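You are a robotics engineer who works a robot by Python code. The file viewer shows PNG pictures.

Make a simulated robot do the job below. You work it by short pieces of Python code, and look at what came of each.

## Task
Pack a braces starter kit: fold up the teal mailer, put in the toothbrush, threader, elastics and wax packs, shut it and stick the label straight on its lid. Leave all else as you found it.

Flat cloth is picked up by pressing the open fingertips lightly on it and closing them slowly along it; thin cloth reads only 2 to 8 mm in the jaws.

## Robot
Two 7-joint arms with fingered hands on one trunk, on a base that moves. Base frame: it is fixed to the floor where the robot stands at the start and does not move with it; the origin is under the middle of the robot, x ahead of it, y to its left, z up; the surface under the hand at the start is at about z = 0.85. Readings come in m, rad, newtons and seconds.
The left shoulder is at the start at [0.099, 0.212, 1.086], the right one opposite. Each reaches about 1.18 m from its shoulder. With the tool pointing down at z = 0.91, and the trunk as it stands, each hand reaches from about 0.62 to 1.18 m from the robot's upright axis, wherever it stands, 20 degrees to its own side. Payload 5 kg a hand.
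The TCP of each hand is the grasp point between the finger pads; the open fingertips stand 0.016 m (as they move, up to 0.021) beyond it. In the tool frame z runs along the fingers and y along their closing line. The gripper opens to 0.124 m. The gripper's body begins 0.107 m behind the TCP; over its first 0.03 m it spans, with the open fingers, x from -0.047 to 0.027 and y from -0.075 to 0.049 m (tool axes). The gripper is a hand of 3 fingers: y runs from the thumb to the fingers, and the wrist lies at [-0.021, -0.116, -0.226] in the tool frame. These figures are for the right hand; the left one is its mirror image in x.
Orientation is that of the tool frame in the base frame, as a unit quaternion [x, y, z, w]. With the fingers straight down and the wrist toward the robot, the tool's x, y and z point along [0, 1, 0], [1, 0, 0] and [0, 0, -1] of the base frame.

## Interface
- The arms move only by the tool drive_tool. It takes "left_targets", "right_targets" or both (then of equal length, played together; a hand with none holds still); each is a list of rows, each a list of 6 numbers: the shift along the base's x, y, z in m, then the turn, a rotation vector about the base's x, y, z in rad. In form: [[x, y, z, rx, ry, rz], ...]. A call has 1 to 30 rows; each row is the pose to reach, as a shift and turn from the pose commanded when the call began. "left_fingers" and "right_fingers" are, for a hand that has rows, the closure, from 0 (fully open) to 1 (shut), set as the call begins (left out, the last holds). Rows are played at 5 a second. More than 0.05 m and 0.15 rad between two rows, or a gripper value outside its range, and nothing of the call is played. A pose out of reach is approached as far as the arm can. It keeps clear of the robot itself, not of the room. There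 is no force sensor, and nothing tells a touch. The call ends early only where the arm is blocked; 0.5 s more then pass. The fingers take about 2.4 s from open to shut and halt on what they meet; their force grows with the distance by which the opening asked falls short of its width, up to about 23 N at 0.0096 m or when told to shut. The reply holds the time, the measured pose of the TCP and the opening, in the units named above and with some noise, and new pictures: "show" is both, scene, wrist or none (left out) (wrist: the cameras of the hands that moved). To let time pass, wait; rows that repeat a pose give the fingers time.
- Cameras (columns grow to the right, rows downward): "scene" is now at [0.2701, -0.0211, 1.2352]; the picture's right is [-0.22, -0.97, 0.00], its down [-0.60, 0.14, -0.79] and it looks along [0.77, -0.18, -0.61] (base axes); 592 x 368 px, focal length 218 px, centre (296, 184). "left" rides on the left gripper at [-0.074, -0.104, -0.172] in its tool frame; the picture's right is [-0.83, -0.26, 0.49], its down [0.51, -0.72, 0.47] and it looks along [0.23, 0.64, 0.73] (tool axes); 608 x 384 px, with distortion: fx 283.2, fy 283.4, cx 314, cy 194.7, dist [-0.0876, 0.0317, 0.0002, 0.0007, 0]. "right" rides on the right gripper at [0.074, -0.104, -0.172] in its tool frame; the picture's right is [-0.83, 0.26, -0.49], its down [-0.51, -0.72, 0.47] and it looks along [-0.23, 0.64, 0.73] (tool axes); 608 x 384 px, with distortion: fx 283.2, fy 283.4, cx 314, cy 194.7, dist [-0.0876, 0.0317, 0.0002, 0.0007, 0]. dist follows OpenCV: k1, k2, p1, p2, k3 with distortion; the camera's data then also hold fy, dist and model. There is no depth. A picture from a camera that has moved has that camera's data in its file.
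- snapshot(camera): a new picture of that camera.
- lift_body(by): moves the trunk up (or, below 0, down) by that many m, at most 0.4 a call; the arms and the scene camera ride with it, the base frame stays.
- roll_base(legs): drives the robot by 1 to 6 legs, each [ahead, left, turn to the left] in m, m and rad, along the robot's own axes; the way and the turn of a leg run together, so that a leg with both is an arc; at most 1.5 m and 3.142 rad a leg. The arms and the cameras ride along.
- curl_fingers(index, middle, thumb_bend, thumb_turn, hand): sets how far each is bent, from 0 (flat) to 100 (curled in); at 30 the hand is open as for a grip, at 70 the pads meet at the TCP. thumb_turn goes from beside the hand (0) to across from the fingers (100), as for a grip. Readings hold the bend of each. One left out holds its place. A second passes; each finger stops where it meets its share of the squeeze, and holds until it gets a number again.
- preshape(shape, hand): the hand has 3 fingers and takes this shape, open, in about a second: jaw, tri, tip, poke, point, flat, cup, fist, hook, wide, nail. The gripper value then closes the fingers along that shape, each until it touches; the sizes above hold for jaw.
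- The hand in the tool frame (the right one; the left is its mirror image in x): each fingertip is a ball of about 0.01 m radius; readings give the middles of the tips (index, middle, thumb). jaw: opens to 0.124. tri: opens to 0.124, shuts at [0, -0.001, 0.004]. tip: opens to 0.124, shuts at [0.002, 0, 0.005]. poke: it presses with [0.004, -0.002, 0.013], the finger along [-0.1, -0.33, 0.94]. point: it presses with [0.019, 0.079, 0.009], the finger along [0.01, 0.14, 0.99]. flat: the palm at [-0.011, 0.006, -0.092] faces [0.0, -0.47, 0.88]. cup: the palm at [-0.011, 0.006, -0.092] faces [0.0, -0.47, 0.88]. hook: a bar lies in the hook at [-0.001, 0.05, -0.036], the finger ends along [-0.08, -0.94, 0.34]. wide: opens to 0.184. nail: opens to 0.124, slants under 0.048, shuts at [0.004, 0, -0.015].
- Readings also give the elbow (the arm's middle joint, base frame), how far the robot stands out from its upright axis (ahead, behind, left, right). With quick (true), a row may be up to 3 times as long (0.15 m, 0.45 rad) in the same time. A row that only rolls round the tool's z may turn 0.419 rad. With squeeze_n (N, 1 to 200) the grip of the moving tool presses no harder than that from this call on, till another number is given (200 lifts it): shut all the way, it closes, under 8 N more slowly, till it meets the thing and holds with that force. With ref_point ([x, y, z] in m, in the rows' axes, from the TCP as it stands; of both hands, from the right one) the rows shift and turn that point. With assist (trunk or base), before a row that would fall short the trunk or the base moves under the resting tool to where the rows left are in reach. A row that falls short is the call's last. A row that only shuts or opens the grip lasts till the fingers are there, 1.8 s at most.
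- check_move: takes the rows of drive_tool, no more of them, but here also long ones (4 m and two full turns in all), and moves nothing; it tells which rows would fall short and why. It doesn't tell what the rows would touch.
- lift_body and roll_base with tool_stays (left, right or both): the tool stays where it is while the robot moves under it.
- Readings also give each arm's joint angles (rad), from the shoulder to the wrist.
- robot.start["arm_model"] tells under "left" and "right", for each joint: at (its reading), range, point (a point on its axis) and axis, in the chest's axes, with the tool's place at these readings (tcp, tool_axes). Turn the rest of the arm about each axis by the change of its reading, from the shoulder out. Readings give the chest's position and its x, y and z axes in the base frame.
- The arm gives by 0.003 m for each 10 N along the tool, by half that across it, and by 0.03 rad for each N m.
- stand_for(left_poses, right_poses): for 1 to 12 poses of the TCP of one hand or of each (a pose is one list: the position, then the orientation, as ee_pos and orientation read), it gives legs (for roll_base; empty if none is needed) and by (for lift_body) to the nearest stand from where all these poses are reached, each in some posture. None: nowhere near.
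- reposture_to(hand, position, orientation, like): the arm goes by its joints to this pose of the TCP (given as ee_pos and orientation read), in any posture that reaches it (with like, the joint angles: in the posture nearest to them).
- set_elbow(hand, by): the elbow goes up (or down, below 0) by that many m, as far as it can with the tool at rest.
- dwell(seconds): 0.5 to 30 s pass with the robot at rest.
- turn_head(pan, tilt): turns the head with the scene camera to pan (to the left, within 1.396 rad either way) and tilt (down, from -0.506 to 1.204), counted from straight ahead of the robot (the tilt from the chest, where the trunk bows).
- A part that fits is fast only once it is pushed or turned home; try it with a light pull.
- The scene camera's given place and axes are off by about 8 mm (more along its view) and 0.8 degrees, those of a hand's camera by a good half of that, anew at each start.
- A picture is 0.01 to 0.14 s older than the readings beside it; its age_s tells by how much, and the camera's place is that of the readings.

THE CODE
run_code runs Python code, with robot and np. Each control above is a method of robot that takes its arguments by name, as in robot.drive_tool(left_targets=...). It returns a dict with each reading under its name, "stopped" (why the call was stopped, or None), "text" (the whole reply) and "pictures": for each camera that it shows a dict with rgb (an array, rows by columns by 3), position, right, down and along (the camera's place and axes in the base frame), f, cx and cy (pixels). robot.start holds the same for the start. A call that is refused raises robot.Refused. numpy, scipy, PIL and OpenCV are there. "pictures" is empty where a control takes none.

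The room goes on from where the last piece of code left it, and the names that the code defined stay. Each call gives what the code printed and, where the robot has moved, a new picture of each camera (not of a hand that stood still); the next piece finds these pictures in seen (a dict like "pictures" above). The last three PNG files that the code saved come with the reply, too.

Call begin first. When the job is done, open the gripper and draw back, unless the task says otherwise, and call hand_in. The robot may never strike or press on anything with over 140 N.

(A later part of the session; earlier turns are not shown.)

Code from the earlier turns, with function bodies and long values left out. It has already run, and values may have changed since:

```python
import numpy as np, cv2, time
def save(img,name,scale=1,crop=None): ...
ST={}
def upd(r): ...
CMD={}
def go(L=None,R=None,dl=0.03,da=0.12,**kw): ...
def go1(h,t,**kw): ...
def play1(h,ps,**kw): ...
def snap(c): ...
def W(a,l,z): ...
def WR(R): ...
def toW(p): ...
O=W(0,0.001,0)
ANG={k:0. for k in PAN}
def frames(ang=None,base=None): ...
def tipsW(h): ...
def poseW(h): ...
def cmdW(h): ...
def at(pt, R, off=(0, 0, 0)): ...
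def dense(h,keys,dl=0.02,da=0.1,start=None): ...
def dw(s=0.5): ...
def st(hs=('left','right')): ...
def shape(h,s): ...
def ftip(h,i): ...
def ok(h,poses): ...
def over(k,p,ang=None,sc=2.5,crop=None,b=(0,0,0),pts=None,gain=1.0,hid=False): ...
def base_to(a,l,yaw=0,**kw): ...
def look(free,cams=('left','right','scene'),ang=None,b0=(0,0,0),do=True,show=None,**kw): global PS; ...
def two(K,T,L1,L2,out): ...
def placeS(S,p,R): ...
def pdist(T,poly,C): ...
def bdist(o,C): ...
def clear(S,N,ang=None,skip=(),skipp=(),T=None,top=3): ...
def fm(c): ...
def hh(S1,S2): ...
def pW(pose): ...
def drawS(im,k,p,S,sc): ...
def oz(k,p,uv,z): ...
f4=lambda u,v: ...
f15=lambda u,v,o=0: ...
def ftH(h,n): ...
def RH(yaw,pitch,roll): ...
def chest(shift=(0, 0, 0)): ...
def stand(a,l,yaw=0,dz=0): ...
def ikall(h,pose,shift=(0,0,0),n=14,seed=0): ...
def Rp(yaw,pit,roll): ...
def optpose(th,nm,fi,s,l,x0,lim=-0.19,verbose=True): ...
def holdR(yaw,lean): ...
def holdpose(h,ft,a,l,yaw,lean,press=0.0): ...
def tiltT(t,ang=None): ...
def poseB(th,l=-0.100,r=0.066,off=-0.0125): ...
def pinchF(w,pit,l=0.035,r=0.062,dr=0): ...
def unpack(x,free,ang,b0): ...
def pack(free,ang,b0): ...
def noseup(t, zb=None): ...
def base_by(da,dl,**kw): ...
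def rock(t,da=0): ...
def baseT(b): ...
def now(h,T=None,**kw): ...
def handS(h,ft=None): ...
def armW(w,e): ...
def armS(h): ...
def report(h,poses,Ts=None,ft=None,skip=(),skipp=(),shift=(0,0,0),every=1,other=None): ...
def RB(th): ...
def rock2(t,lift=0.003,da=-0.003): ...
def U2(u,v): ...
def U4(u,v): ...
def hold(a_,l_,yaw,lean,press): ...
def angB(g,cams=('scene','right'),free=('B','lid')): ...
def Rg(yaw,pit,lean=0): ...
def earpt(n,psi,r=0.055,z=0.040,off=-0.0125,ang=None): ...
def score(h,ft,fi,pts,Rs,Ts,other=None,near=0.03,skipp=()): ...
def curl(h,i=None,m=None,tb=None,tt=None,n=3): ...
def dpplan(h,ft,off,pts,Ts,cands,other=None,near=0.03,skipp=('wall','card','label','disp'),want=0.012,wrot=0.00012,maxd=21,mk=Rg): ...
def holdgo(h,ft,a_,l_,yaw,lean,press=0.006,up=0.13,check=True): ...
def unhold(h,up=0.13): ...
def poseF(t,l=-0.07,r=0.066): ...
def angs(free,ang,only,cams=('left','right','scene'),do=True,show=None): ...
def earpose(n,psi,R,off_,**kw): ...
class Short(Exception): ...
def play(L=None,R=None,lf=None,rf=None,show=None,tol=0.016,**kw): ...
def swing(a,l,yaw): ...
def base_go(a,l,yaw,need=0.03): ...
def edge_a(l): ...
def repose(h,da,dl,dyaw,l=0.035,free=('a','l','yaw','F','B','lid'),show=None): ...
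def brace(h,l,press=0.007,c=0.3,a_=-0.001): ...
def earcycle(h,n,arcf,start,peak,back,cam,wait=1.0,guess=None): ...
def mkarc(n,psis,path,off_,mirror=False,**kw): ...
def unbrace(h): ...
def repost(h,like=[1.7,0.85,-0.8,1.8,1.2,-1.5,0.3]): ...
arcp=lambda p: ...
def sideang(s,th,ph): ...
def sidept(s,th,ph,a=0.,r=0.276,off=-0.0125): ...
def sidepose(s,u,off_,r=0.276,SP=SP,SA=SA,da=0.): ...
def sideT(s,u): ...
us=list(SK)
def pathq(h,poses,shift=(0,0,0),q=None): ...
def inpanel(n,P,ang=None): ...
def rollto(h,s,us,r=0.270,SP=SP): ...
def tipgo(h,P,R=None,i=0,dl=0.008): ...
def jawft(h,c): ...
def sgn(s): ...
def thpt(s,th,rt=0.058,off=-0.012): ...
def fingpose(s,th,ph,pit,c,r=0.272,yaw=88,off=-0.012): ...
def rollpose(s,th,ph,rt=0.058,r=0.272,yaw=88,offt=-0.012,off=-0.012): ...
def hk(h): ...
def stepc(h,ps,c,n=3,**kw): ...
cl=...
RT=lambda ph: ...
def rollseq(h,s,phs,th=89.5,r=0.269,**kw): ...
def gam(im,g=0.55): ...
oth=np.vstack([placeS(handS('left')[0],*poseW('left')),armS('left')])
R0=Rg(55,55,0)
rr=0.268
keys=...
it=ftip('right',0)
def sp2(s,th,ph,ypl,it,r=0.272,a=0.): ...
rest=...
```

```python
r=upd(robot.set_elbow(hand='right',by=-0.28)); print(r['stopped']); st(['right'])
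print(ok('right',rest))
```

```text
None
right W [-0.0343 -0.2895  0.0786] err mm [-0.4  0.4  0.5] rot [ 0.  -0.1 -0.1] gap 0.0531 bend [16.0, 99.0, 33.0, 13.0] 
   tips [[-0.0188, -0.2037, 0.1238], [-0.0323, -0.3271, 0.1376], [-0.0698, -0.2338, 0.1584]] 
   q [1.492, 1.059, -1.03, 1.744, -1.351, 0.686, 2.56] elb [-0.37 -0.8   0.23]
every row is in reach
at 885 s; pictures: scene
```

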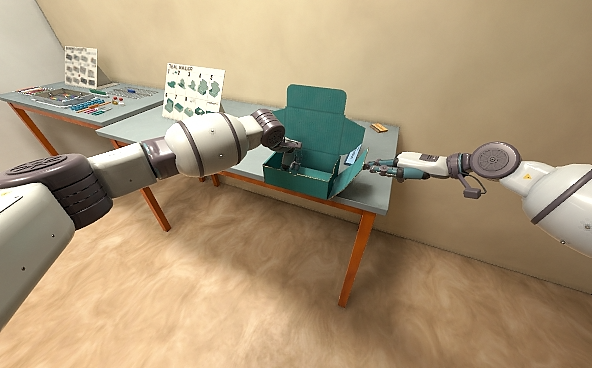

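```python
for th,ph,ypl,a,r in[(61,15,(74,19,0),-0.015,.268),(67,17,(76,14,0),-0.011,.268),(73,20,(78,9,0),-0.007,.268),(77,26,(80,5,0),-0.004,.268),(79,38,(80,0,0),0,.27),(79,52,(80,-5,0),0,.27),(79,65,(80,-9,0),0,.271),(78,78,(80,-12,0),0,.272),(78,89,(80,-14,0),0,.272),(78,99,(80,-16,0),0,.272)]:
    tipgo('right',sidept('R',th,ph,a,r),Rg(*ypl)); print(th,ph,tipsW('right')[0],ST['right_bend'][0],ST['right_joint angles'])
ANG.update(SR=77,spR=52,IR=47)
look(['SR','IR'],show=('left','right'),rngs=(14,8,5,3,2))
print(inpanel('IR',tipsW('right')[0]))
```

```text
61 15 [-0.0161 -0.1896  0.1341] 16.0 [1.555, 1.023, -1.047, 1.716, -1.377, 0.775, 2.587]
67 17 [-0.0132 -0.1727  0.1414] 16.0 [1.639, 0.965, -1.077, 1.669, -1.417, 0.899, 2.632]
73 20 [-0.0081 -0.1568  0.1467] 16.0 [1.712, 0.901, -1.105, 1.611, -1.442, 1.016, 2.648]
77 26 [-0.005  -0.1395  0.1484] 16.0 [1.772, 0.836, -1.131, 1.552, -1.457, 1.108, 2.644]
79 38 [-0.002  -0.1213  0.1495] 16.0 [1.833, 0.771, -1.168, 1.506, -1.503, 1.189, 2.702]
79 52 [-0.001  -0.1028  0.143 ] 16.0 [1.876, 0.712, -1.206, 1.464, -1.541, 1.258, 2.74]
79 65 [-0.0008 -0.0927  0.1391] 17.0 [1.906, 0.663, -1.234, 1.424, -1.564, 1.307, 2.759]
78 78 [ 0.0012 -0.0803  0.125 ] 16.0 [1.922, 0.625, -1.26, 1.395, -1.587, 1.34, 2.775]
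78 89 [-0.0023 -0.077   0.1162] 15.0 [1.927, 0.604, -1.278, 1.379, -1.599, 1.361, 2.787]
78 99 [-0.0004 -0.0725  0.1033] 15.0 [1.929, 0.581, -1.292, 1.356, -1.609, 1.375, 2.787]
edgefit {'SR': 74.5, 'IR': 44.6} n 542 med 0.5
O [ 0.6007 -0.2343  0.85  ] YAW -10.97 {'F': 84.9, 'B': 85.0, 'lid': -1.4, 'eFL': 90.0, 'eBL': 90.0, 'SL': 90.0, 'spL': 90.0, 'IL': 90.0, 'eFR': 90.4, 'eBR': 93.8, 'SR': 74.5, 'spR': 52.0, 'IR': 44.6, 'dR': 1.0}
[-0.0004 -0.2791 -0.0055]
at 896 s; pictures: scene, right, a.png, b.png
```

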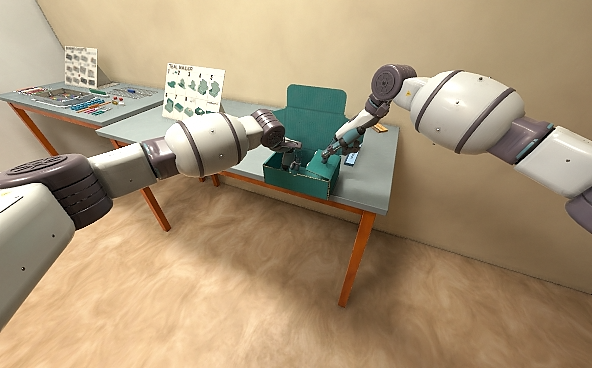

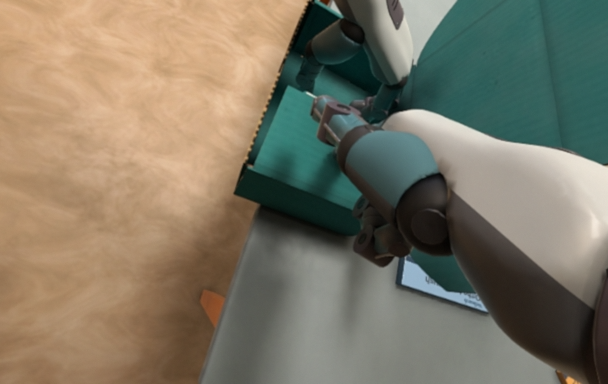

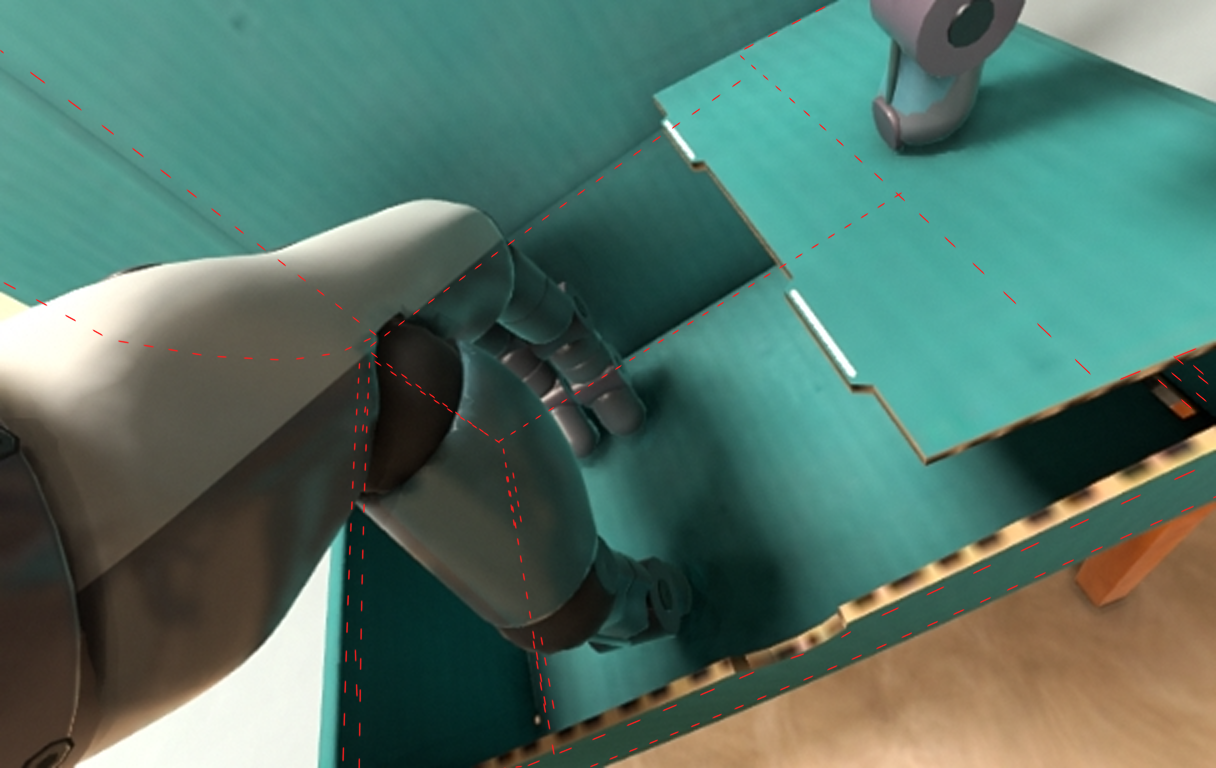

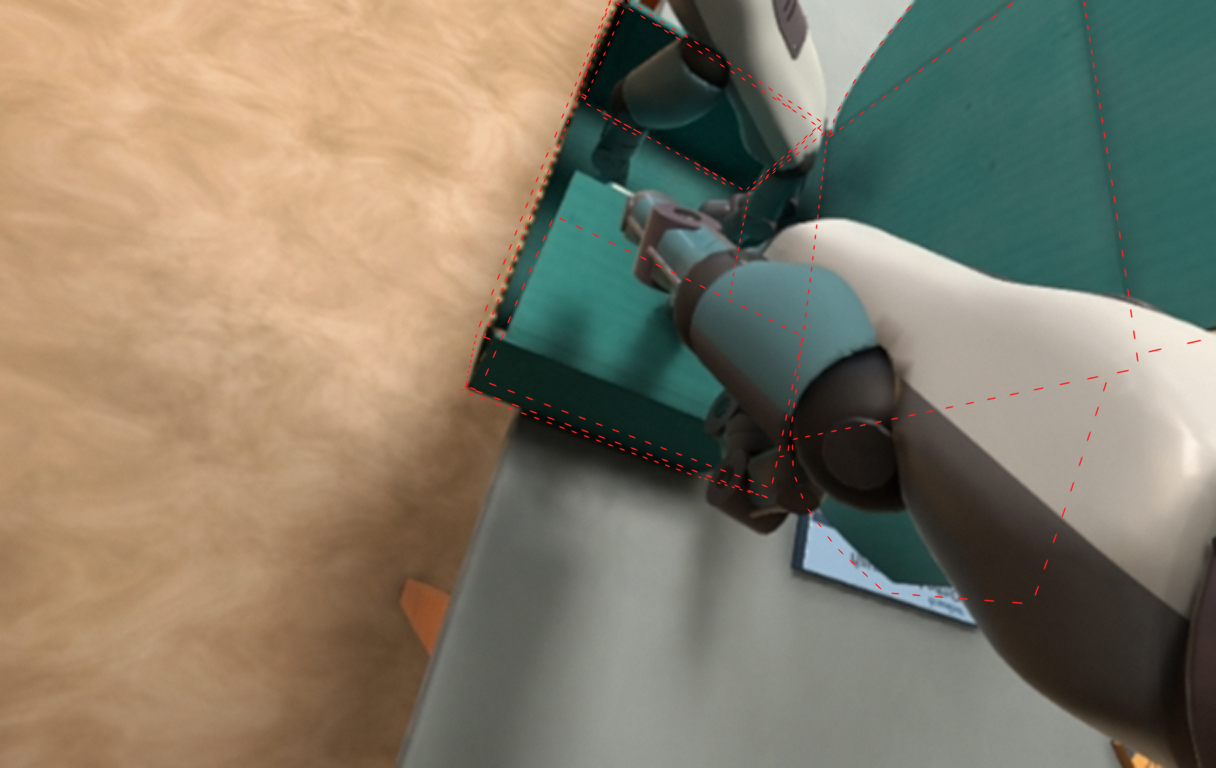

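```python
it_=ftip('right',0)
ks=[at(sidept('R',t,ph,0,0.266),Rg(82,p,0),it_) for t,ph,p in((78,84,-12),(72,72,-6),(64,58,0),(55,46,5),(46,34,8))]+[at((-0.01,-0.27,0.17),Rg(85,8,0),it_)]
play(R=dense('right',ks,dl=0.012))
shape('right','jaw'); go(R=CMD['right'],rf=0.0); shape('right','jaw'); st(['right'])
ANG.update(SR=60,spR=27,IR=22)
look(['a','l','yaw','F','B','lid','SR','IR'],show=('left','right','scene'),rngs=(20,12,8,5,3,2))
```

```text
right W [-0.0076 -0.3661  0.1475] err mm [-0.1  0.1  0.1] rot [ 0.2 -0.2  0.2] gap 0.1188 bend [30.0, 30.0, 33.0, 97.0] 
   tips [[-0.0091, -0.2939, 0.1536], [0.0145, -0.2961, 0.1527], [-0.014, -0.4377, 0.1346]] 
   q [1.684, 1.014, -1.0, 1.536, -1.248, 1.203, 2.347] elb [-0.34 -0.78  0.27]
edgefit {'a': -0.7, 'l': 5.5, 'yaw': 0.3, 'F': 88.2, 'B': 81.0, 'lid': 3.5, 'SR': 64.2, 'IR': 12.7} n 879 med 0.31
O [ 0.601  -0.2288  0.85  ] YAW -10.62 {'F': 88.2, 'B': 81.0, 'lid': 3.5, 'eFL': 90.0, 'eBL': 90.0, 'SL': 90.0, 'spL': 90.0, 'IL': 90.0, 'eFR': 90.4, 'eBR': 93.8, 'SR': 64.2, 'spR': 27.0, 'IR': 12.7, 'dR': 1.0}
at 903 s; pictures: scene, right, a.png, b.png, c.png
```

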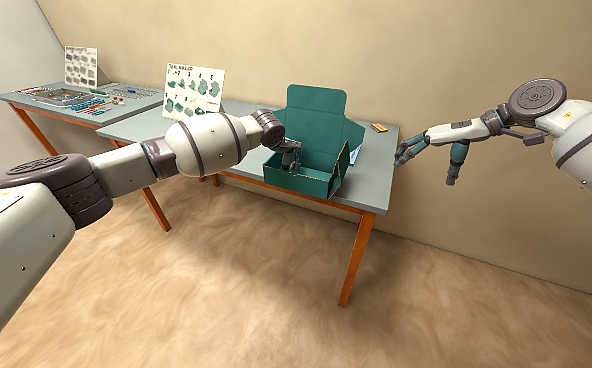

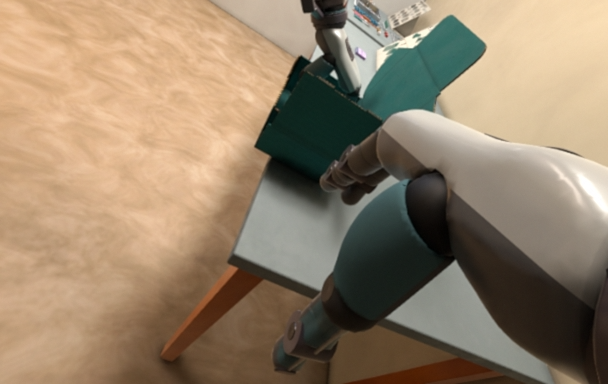

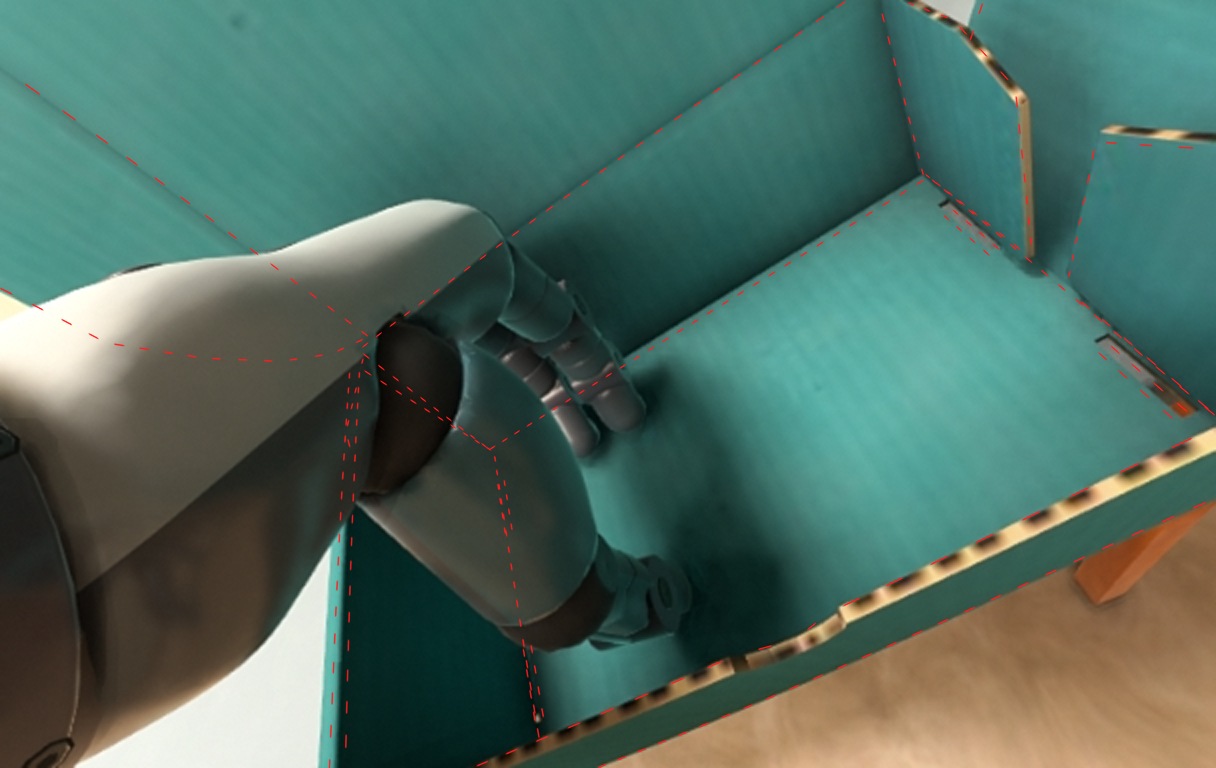

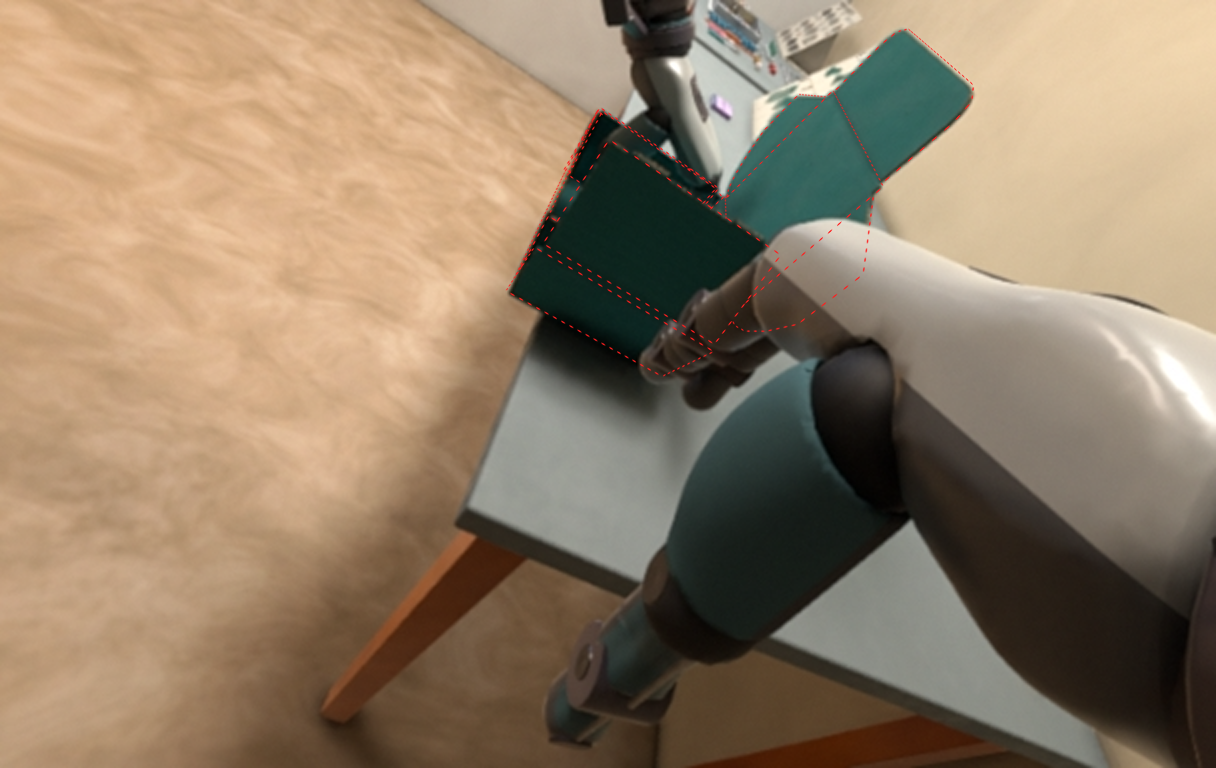

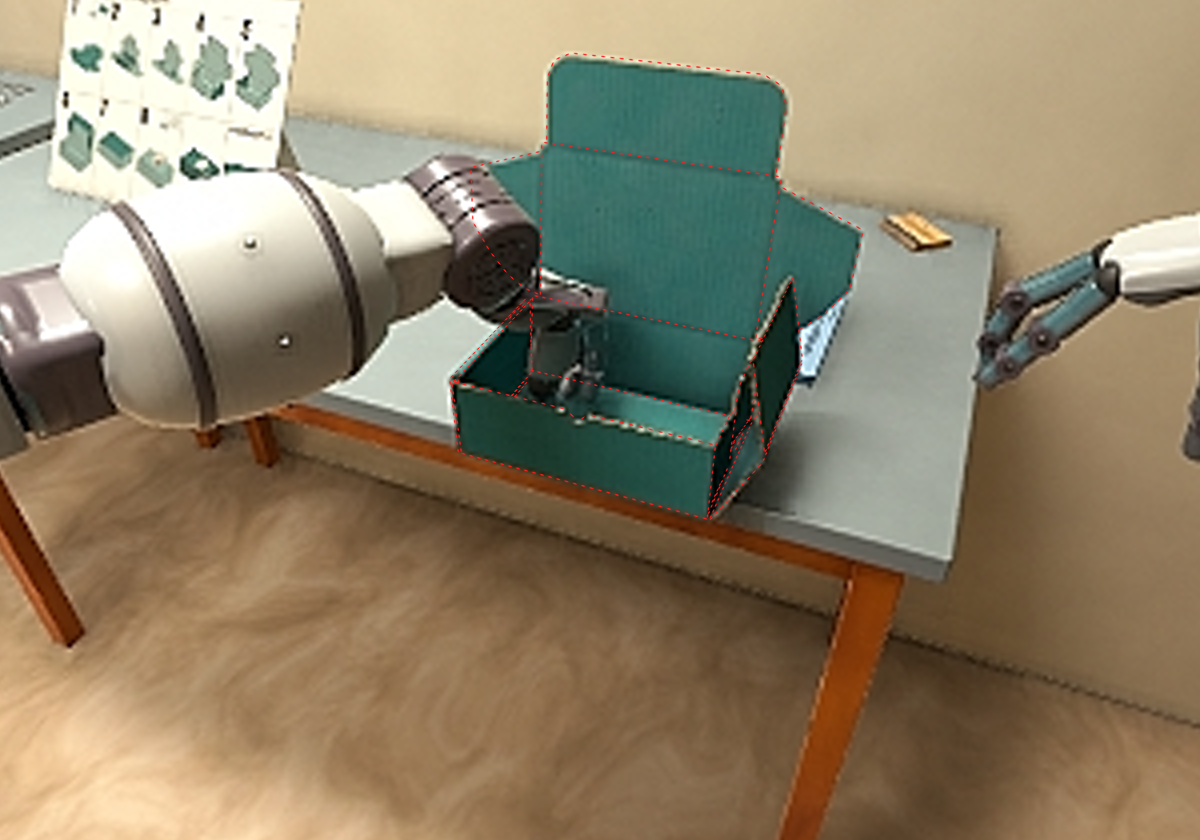

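```python
O[:]=W(0,-0.0015,0)
h='right';s='R'
A2=[(52,30,35),(62,42,35),(70,66,33),(78,87,28)]
seq=[fingpose(s,44,22,30,0)]+[fingpose(s,t,p,pi,0) for t,p,pi in A2]
print(ok(h,seq+[rollpose(s,89,p,RT(p),r=0.269)[0] for p in(92,120,150,180)]))
play1(h,dense(h,seq[:1],dl=0.025))
play1(h,dense(h,seq[1:],dl=0.008,da=0.05)); print(tipsW(h).round(4).tolist())
for c,p in((0.12,31),(0.24,34),(0.34,36)):
    stepc(h,fingpose(s,78,87,p,c),c,squeeze_n=200); print(c,tipsW(h).round(4).tolist())
for th,ph,rt in[(79,90,.055),(84,91,.054),(89,92,.053)]:
    ps,c,pit=rollpose(s,th,ph,rt,r=0.270); stepc(h,ps,c if th==79 else cl); cl=c if th==79 else cl
    print(th,ph,round(c,2),tipsW(h).round(4).tolist())
rollseq(h,s,[106,120])
st()
ANG.update(SR=89,spR=62,IR=56)
look(['SR','IR'],show=('left','right'),rngs=(12,8,5,3,2))
```

```text
every row is in reach
[[-0.008, -0.0782, 0.1173], [0.0159, -0.0783, 0.1164], [-0.0048, -0.206, 0.051]]
0.12 [[-0.0099, -0.0783, 0.1184], [0.0141, -0.0784, 0.1179], [-0.0056, -0.1901, 0.0519]]
0.24 [[-0.0094, -0.0786, 0.117], [0.0153, -0.0787, 0.1184], [-0.0037, -0.1733, 0.0536]]
0.34 [[-0.0095, -0.0823, 0.1134], [0.0151, -0.0816, 0.1153], [-0.0038, -0.1517, 0.0637]]
79 90 0.45 [[-0.0094, -0.0758, 0.1114], [0.0138, -0.0764, 0.1124], [-0.0036, -0.1416, 0.0538]]
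84 91 0.45 [[-0.0085, -0.0656, 0.1061], [0.0157, -0.0656, 0.1069], [-0.0024, -0.1378, 0.0532]]
89 92 0.45 [[-0.0068, -0.056, 0.1005], [0.0169, -0.0574, 0.1008], [-0.0009, -0.1326, 0.0542]]
106 c 0.49 pit 24 gap 0.0638 [[-0.0078, -0.0544, 0.0852], [0.0162, -0.0557, 0.0841], [-0.0021, -0.1341, 0.0519]] [-1.2  1.4  0.8]
120 c 0.54 pit 16 gap 0.0573 [[-0.0068, -0.057, 0.0717], [0.0172, -0.0574, 0.0723], [-0.0012, -0.1317, 0.0505]] [-0.1  1.6  1.9]
left W [0.0025 0.0492 0.0181] err mm [-2.5 -1.8  6.6] rot [-0.2  0.3 -0.2] gap 0.0562 bend [52.0, 52.0, 52.0, 100.0] 
   tips [[0.0388, 0.041, 0.014], [0.0411, 0.0645, 0.0124], [-0.0356, 0.0498, 0.0138]] 
   q [1.84, 0.576, -1.419, 1.4, 1.018, -1.0, 0.614] elb [-0.51  0.26  0.26]
right W [-0.0001 -0.0956  0.065 ] err mm [-0.1  1.6  1.9] rot [ 0.1 -0.3  0.1] gap 0.0573 bend [51.0, 52.0, 52.0, 100.0] 
   tips [[-0.0068, -0.057, 0.0717], [0.0172, -0.0574, 0.0723], [-0.0012, -0.1317, 0.0505]] 
   q [1.717, 0.616, -1.192, 1.342, -1.299, 0.902, 2.363] elb [-0.27 -0.61  0.22]
edgefit {'SR': 88.7, 'IR': 55.2} n 673 med 0.32
O [ 0.6008 -0.2303  0.85  ] YAW -10.62 {'F': 88.2, 'B': 81.0, 'lid': 3.5, 'eFL': 90.0, 'eBL': 90.0, 'SL': 90.0, 'spL': 90.0, 'IL': 90.0, 'eFR': 90.4, 'eBR': 93.8, 'SR': 88.7, 'spR': 62.0, 'IR': 55.2, 'dR': 1.0}
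at 918 s; pictures: scene, right, a.png, b.png
```

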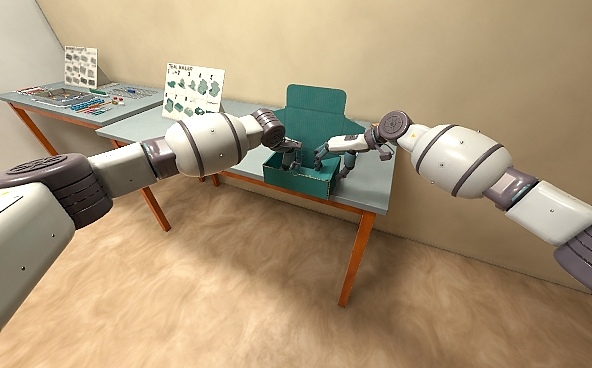

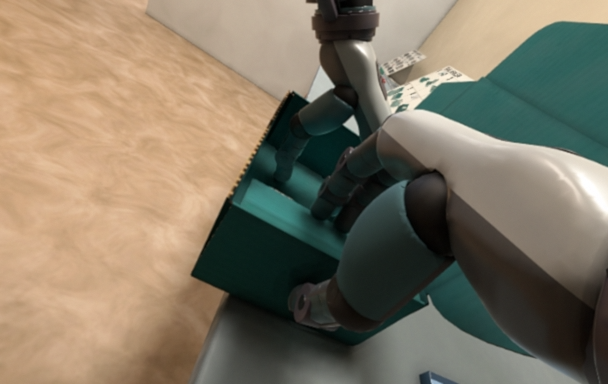

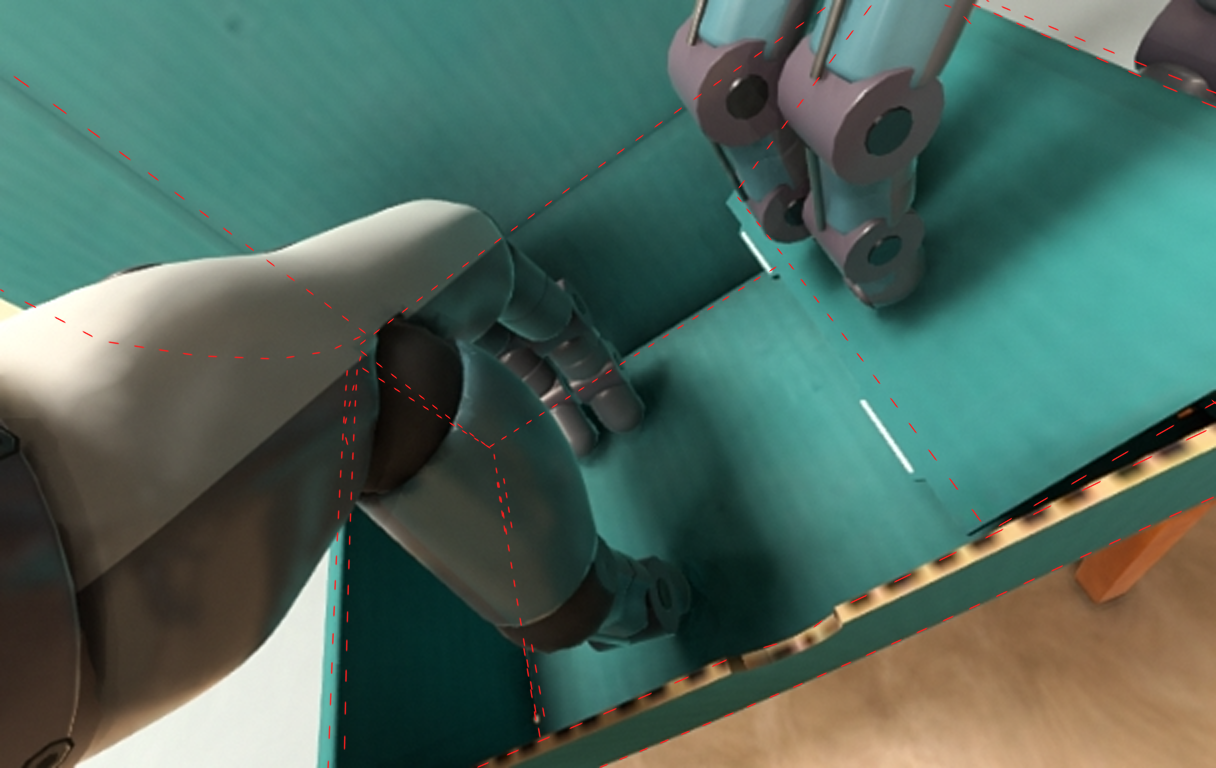

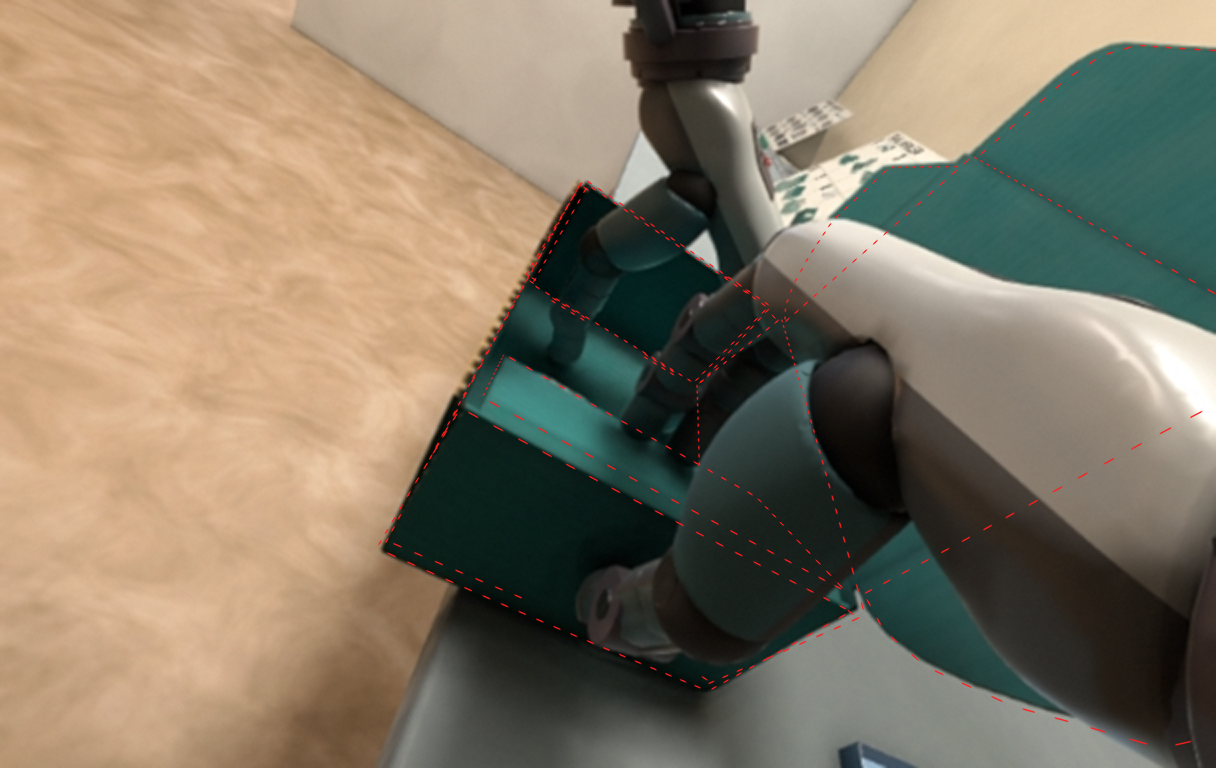

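```python
rollseq(h,s,[135,148,160,170]); rollseq(h,s,[180],th=90)
p,R=cmdW(h)
stepc(h,(W(*(p+[0,-0.001,0.002])),WR(R)),1.0,n=5); dw(0.7); st([h])
save(gam(snap('left')['rgb']),'a.png',3,crop=(300,0,608,260))
p,R=cmdW(h)
stepc(h,(W(*(p+[0,0.0,0.004])),WR(R)),0.72,n=5); dw(1.0); st([h])
save(gam(snap('left')['rgb']),'b.png',3,crop=(300,0,608,260))
```

```text
135 c 0.61 pit 10 gap 0.0448 [[-0.0099, -0.0692, 0.0537], [0.0146, -0.0694, 0.0561], [-0.0036, -0.1296, 0.0455]] [-2.3 -0.7  0.6]
148 c 0.69 pit 6 gap 0.0366 [[-0.0089, -0.0767, 0.0451], [0.0158, -0.0771, 0.0468], [-0.0016, -0.1286, 0.0413]] [-1.3  0.5  2.2]
160 c 0.77 pit 2 gap 0.0271 [[-0.01, -0.0878, 0.0402], [0.016, -0.0871, 0.0401], [-0.0015, -0.1271, 0.0404]] [-1.4  0.2  4.1]
170 c 0.84 pit -1 gap 0.0256 [[-0.0084, -0.0905, 0.034], [0.0154, -0.0899, 0.0337], [-0.0012, -0.129, 0.0364]] [-1.2  2.7  3.2]
180 c 0.93 pit -5 gap 0.0244 [[-0.0093, -0.0926, 0.033], [0.0136, -0.0917, 0.0335], [-0.0027, -0.1303, 0.0364]] [-2.2  5.3  6.1]
right W [-0.0012 -0.1131  0.0403] err mm [-1.2  5.1  6.1] rot [ 1.  -0.5 -0. ] gap 0.024 bend [64.0, 63.0, 64.0, 100.0] 
   tips [[-0.0083, -0.0938, 0.0349], [0.0146, -0.093, 0.0353], [-0.0018, -0.1314, 0.0391]] 
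   q [1.859, 0.543, -1.368, 1.279, -1.473, 1.098, 2.543] elb [-0.25 -0.57  0.27]
right W [-0.0015 -0.1169  0.0386] err mm [-1.6  1.3  0.4] rot [ 0.  -0.2 -0.2] gap 0.0344 bend [60.0, 60.0, 60.0, 100.0] 
   tips [[-0.0088, -0.0911, 0.0329], [0.0146, -0.0921, 0.0321], [-0.0026, -0.1397, 0.0382]] 
   q [1.862, 0.541, -1.372, 1.274, -1.475, 1.11, 2.546] elb [-0.25 -0.57  0.27]
at 929 s; pictures: scene, right, a.png, b.png
```

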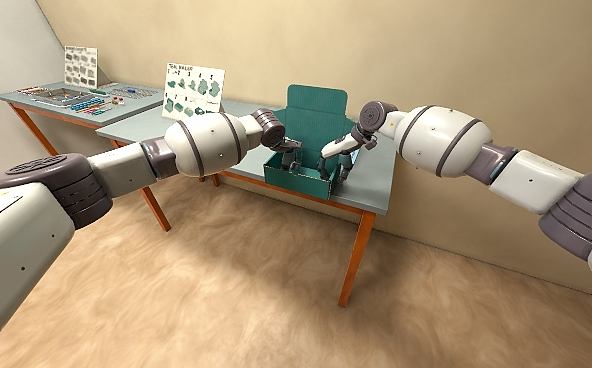

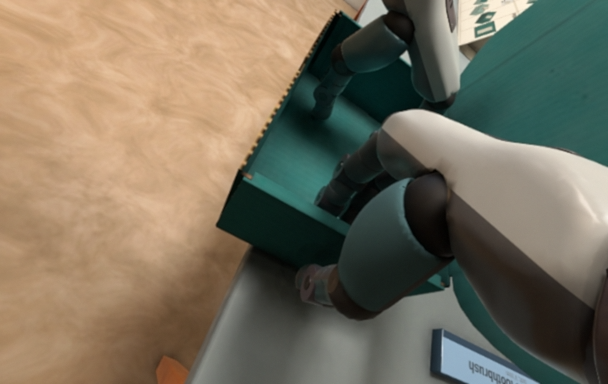

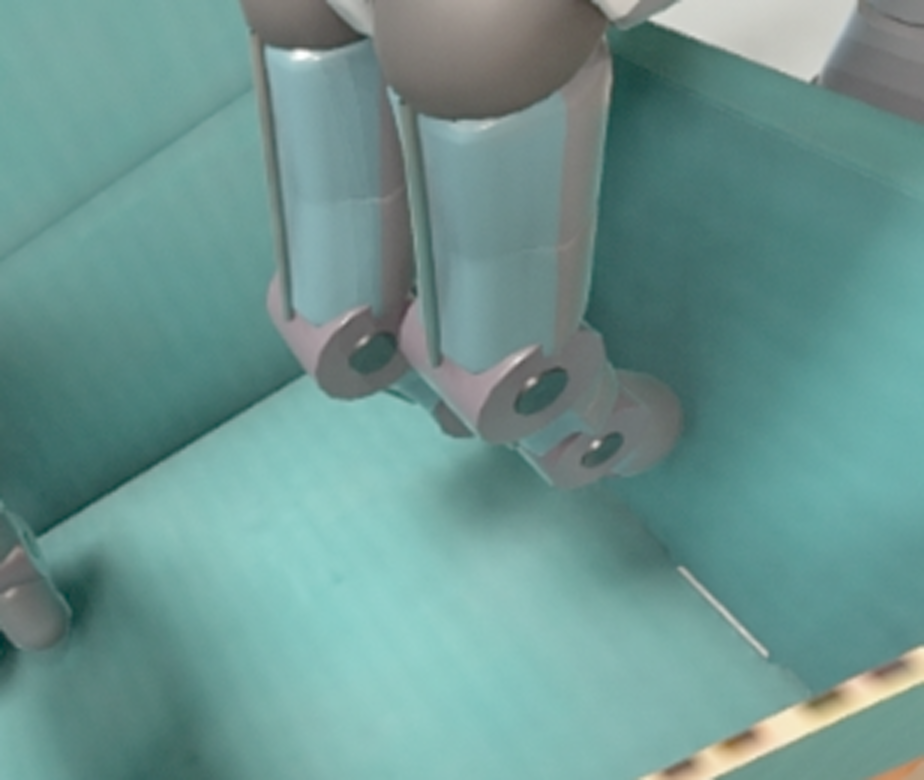

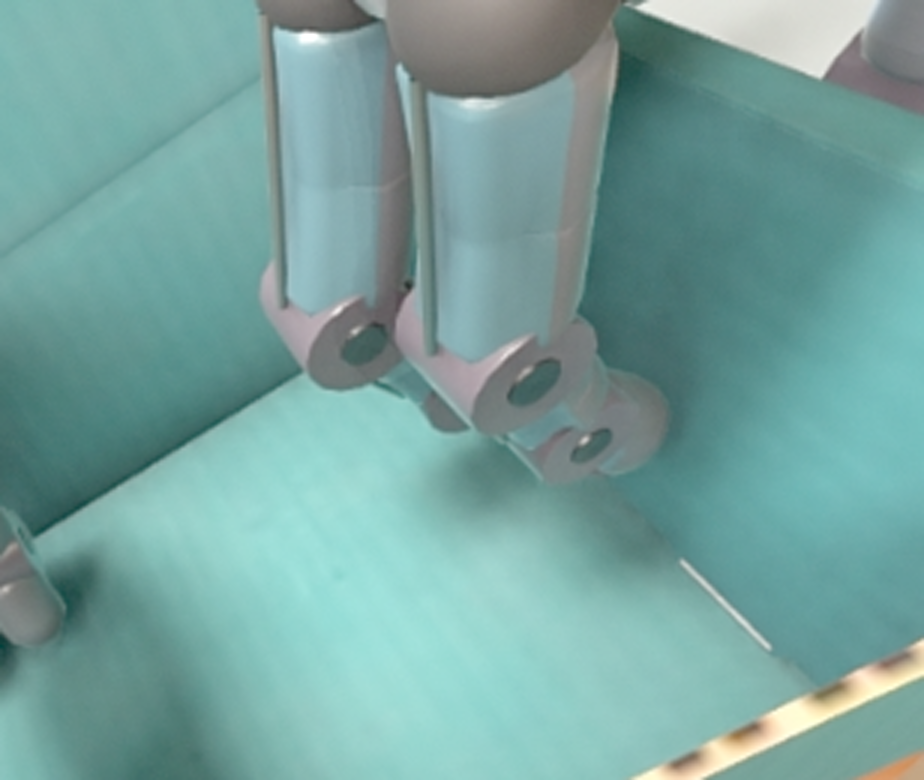

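```python
ps=at((0,-0.116,0.021),Rg(88,6,0),(0,0,0.004))
report(h,[ps],Ts=frames(sideang('R',90,170)),ft=jawft(h,0.7),skip=('idxT','midT','thbT'))
report(h,[ps],Ts=frames(sideang('R',90,180)),ft=jawft(h,0.95),skip=('idxT','midT','thbT'))
stepc(h,ps,0.66,n=6); st([h])
save(gam(snap('left')['rgb']),'a.png',3,crop=(300,0,608,260))
stepc(h,at((0,-0.118,0.023),Rg(88,6,0),(0,0,0.004)),1.0,n=8); dw(0.7); st([h])
save(gam(snap('left')['rgb']),'b.png',3,crop=(300,0,608,260))
```

```text
0 ik 0.000 mg 0.57 [ 1.8  0.6 -1.3  1.3 -1.4  1.   2.4] IR/idx:10 SR/thb:15 table/thb:18 
0 ik 0.000 mg 0.57 [ 1.8  0.6 -1.3  1.3 -1.4  1.   2.4] SR/thb:0 eFR/thb:3 IR/idx:5 
right W [-0.0017 -0.1162  0.0248] err mm [-1.7  0.2 -0.2] rot [-0.1 -0.  -0. ] gap 0.0445 bend [55.0, 55.0, 56.0, 100.0] 
   tips [[-0.0079, -0.0819, 0.0234], [0.0151, -0.0835, 0.0233], [-0.0024, -0.147, 0.0173]] 
   q [1.765, 0.6, -1.288, 1.318, -1.4, 0.979, 2.445] elb [-0.26 -0.6   0.24]
right W [-0.0009 -0.1198  0.0254] err mm [-0.9 -1.4 -1.6] rot [-0.2 -0.  -0.1] gap 0.0232 bend [63.0, 62.0, 65.0, 100.0] 
   tips [[-0.0089, -0.0969, 0.024], [0.0164, -0.0964, 0.0252], [-0.0008, -0.132, 0.0223]] 
   q [1.765, 0.602, -1.286, 1.316, -1.4, 0.983, 2.443] elb [-0.26 -0.6   0.24]
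at 935 s; pictures: scene, right, a.png, b.png
```

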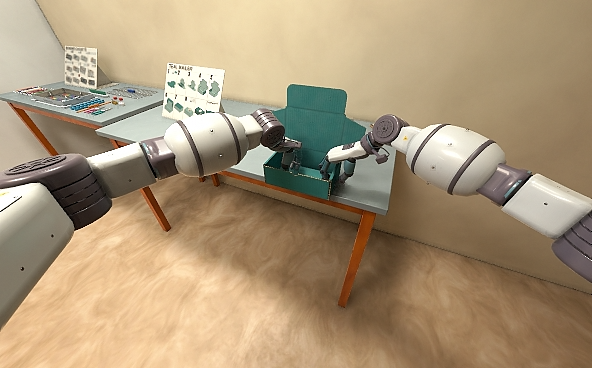

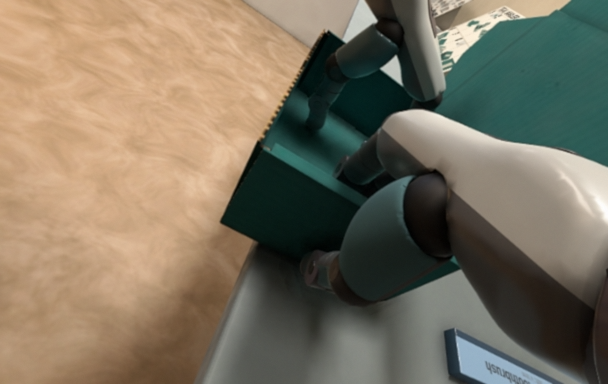

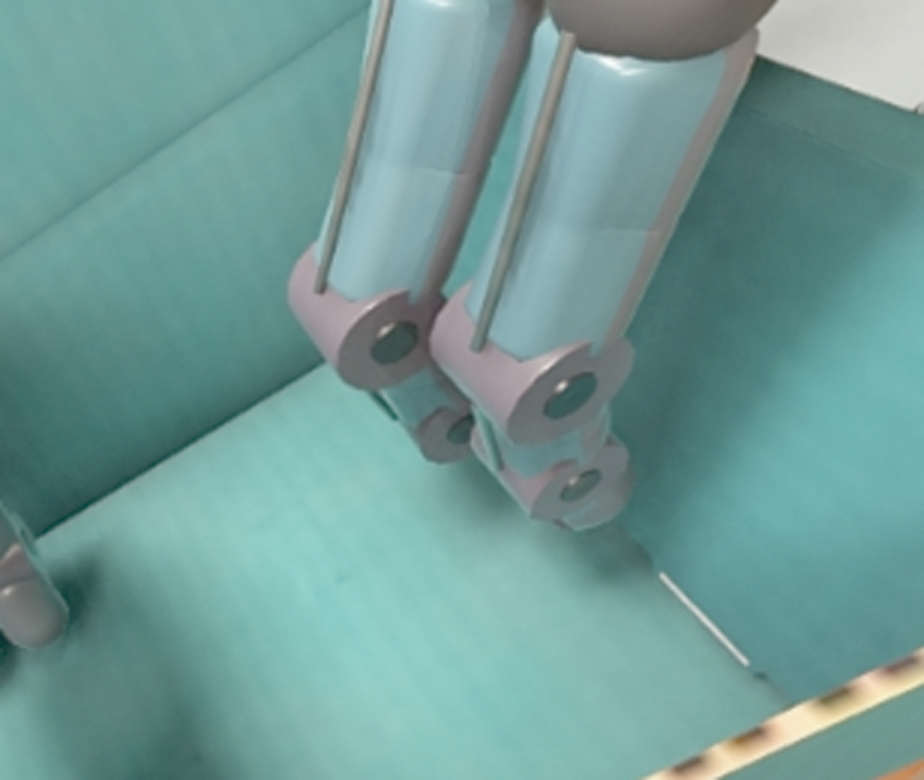

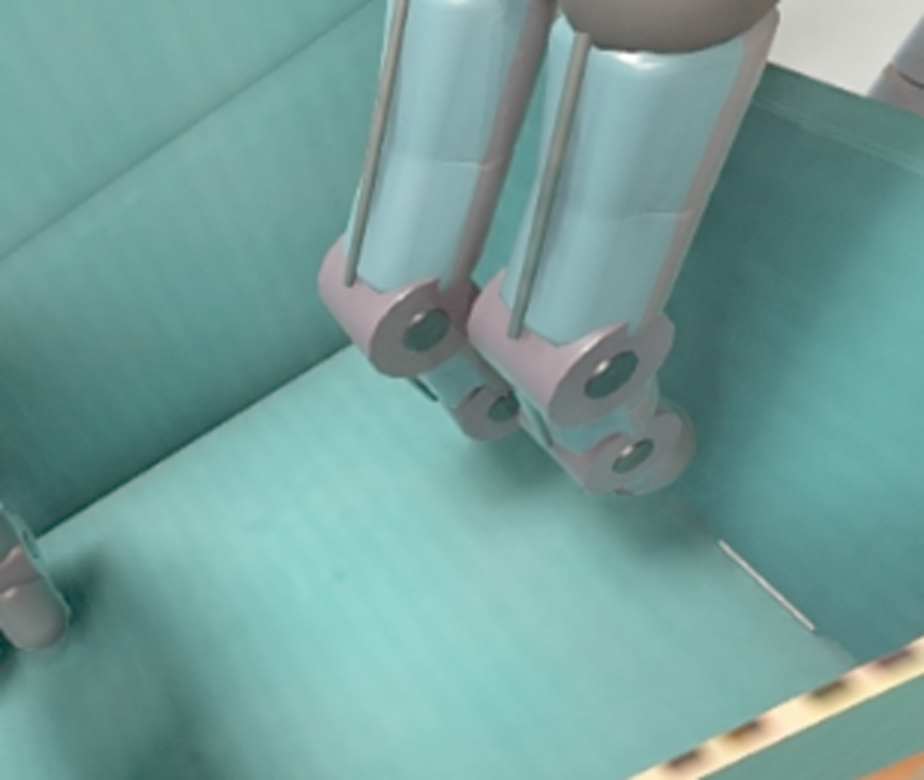

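```python
dw(1.5); print(ST[h+'_finger_gap'],tipsW(h).round(4).tolist()); print(ST['text'] if 'text' in ST else '')
for dl_,dz_ in((-0.002,0.001),(-0.004,0.002)):
    go1(h,at((0,-0.118+dl_,0.023+dz_),Rg(88,6,0),(0,0,0.004))); dw(0.5)
    print(ST[h+'_finger_gap'],tipsW(h).round(4).tolist(),((poseW(h)[0]-cmdW(h)[0])*1000).round(1))
save(gam(snap('left')['rgb']),'b.png',3,crop=(300,0,608,260))
save(gam(snap('right')['rgb']),'a.png',3,crop=(180,20,520,330))
```

```text
0.0177 [[-0.0089, -0.0996, 0.0231], [0.0141, -0.0986, 0.0242], [-0.0017, -0.1296, 0.0214]]
clock: 936.4
left_ee_pos: [0.6141, -0.1815, 0.8687]
left_orientation: [0.773, 0.635, -0.001, 0.002]
left_finger_gap: 0.0564
left_shape: jaw
left_bend: [52.0, 52.0, 52.0, 100.0]
left_fingertips: [[-0.008, 0.0377, 0.0055], [0.0157, 0.0381, 0.0049], [0.0002, -0.039, 0.003]]
left_joint angles: [1.838, 0.579, -1.419, 1.405, 1.012, -0.995, 0.618]
left_elbow: [0.1453, 0.1212, 1.1099]
right_ee_pos: [0.577, -0.3481, 0.875]
right_orientation: [0.111, 0.993, 0.05, 0.006]
right_finger_gap: 0.0177
right_shape: jaw
right_bend: [64.0, 63.0, 67.0, 100.0]
right_fingertips: [[0.008, 0.02, 0.0039], [-0.0149, 0.022, 0.003], [-0.0003, -0.0097, 0.0026]]
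right_joint angles: [1.765, 0.602, -1.286, 1.316, -1.4, 0.984, 2.443]
right_elbow: [0.2316, -0.7742, 1.0863]
trunk travel left (down, up): [-0.402, 0.161]
robot x, y, heading: [-0.2883, -0.3764, 0.111]
stands out: [1.005, 0.271, 0.531, 0.546]
chest position: [-0.2303, -0.3673, 1.2175]
chest axes: [[0.8654, 0.0955, -0.492], [-0.1094, 0.994, 0.0005], [0.4891, 0.0534, 0.8706]]
head pan, tilt: [0.101, 0.682]
0.0166 [[-0.0083, -0.1029, 0.0226], [0.0143, -0.102, 0.0254], [-0.002, -0.1297, 0.0227]] [-1.3 -1.1 -2.6]
0.0167 [[-0.0071, -0.1038, 0.0248], [0.0154, -0.1029, 0.0275], [-0.001, -0.129, 0.0249]] [-0.1 -0.  -1.5]
at 939 s; pictures: scene, right, b.png, a.png
```

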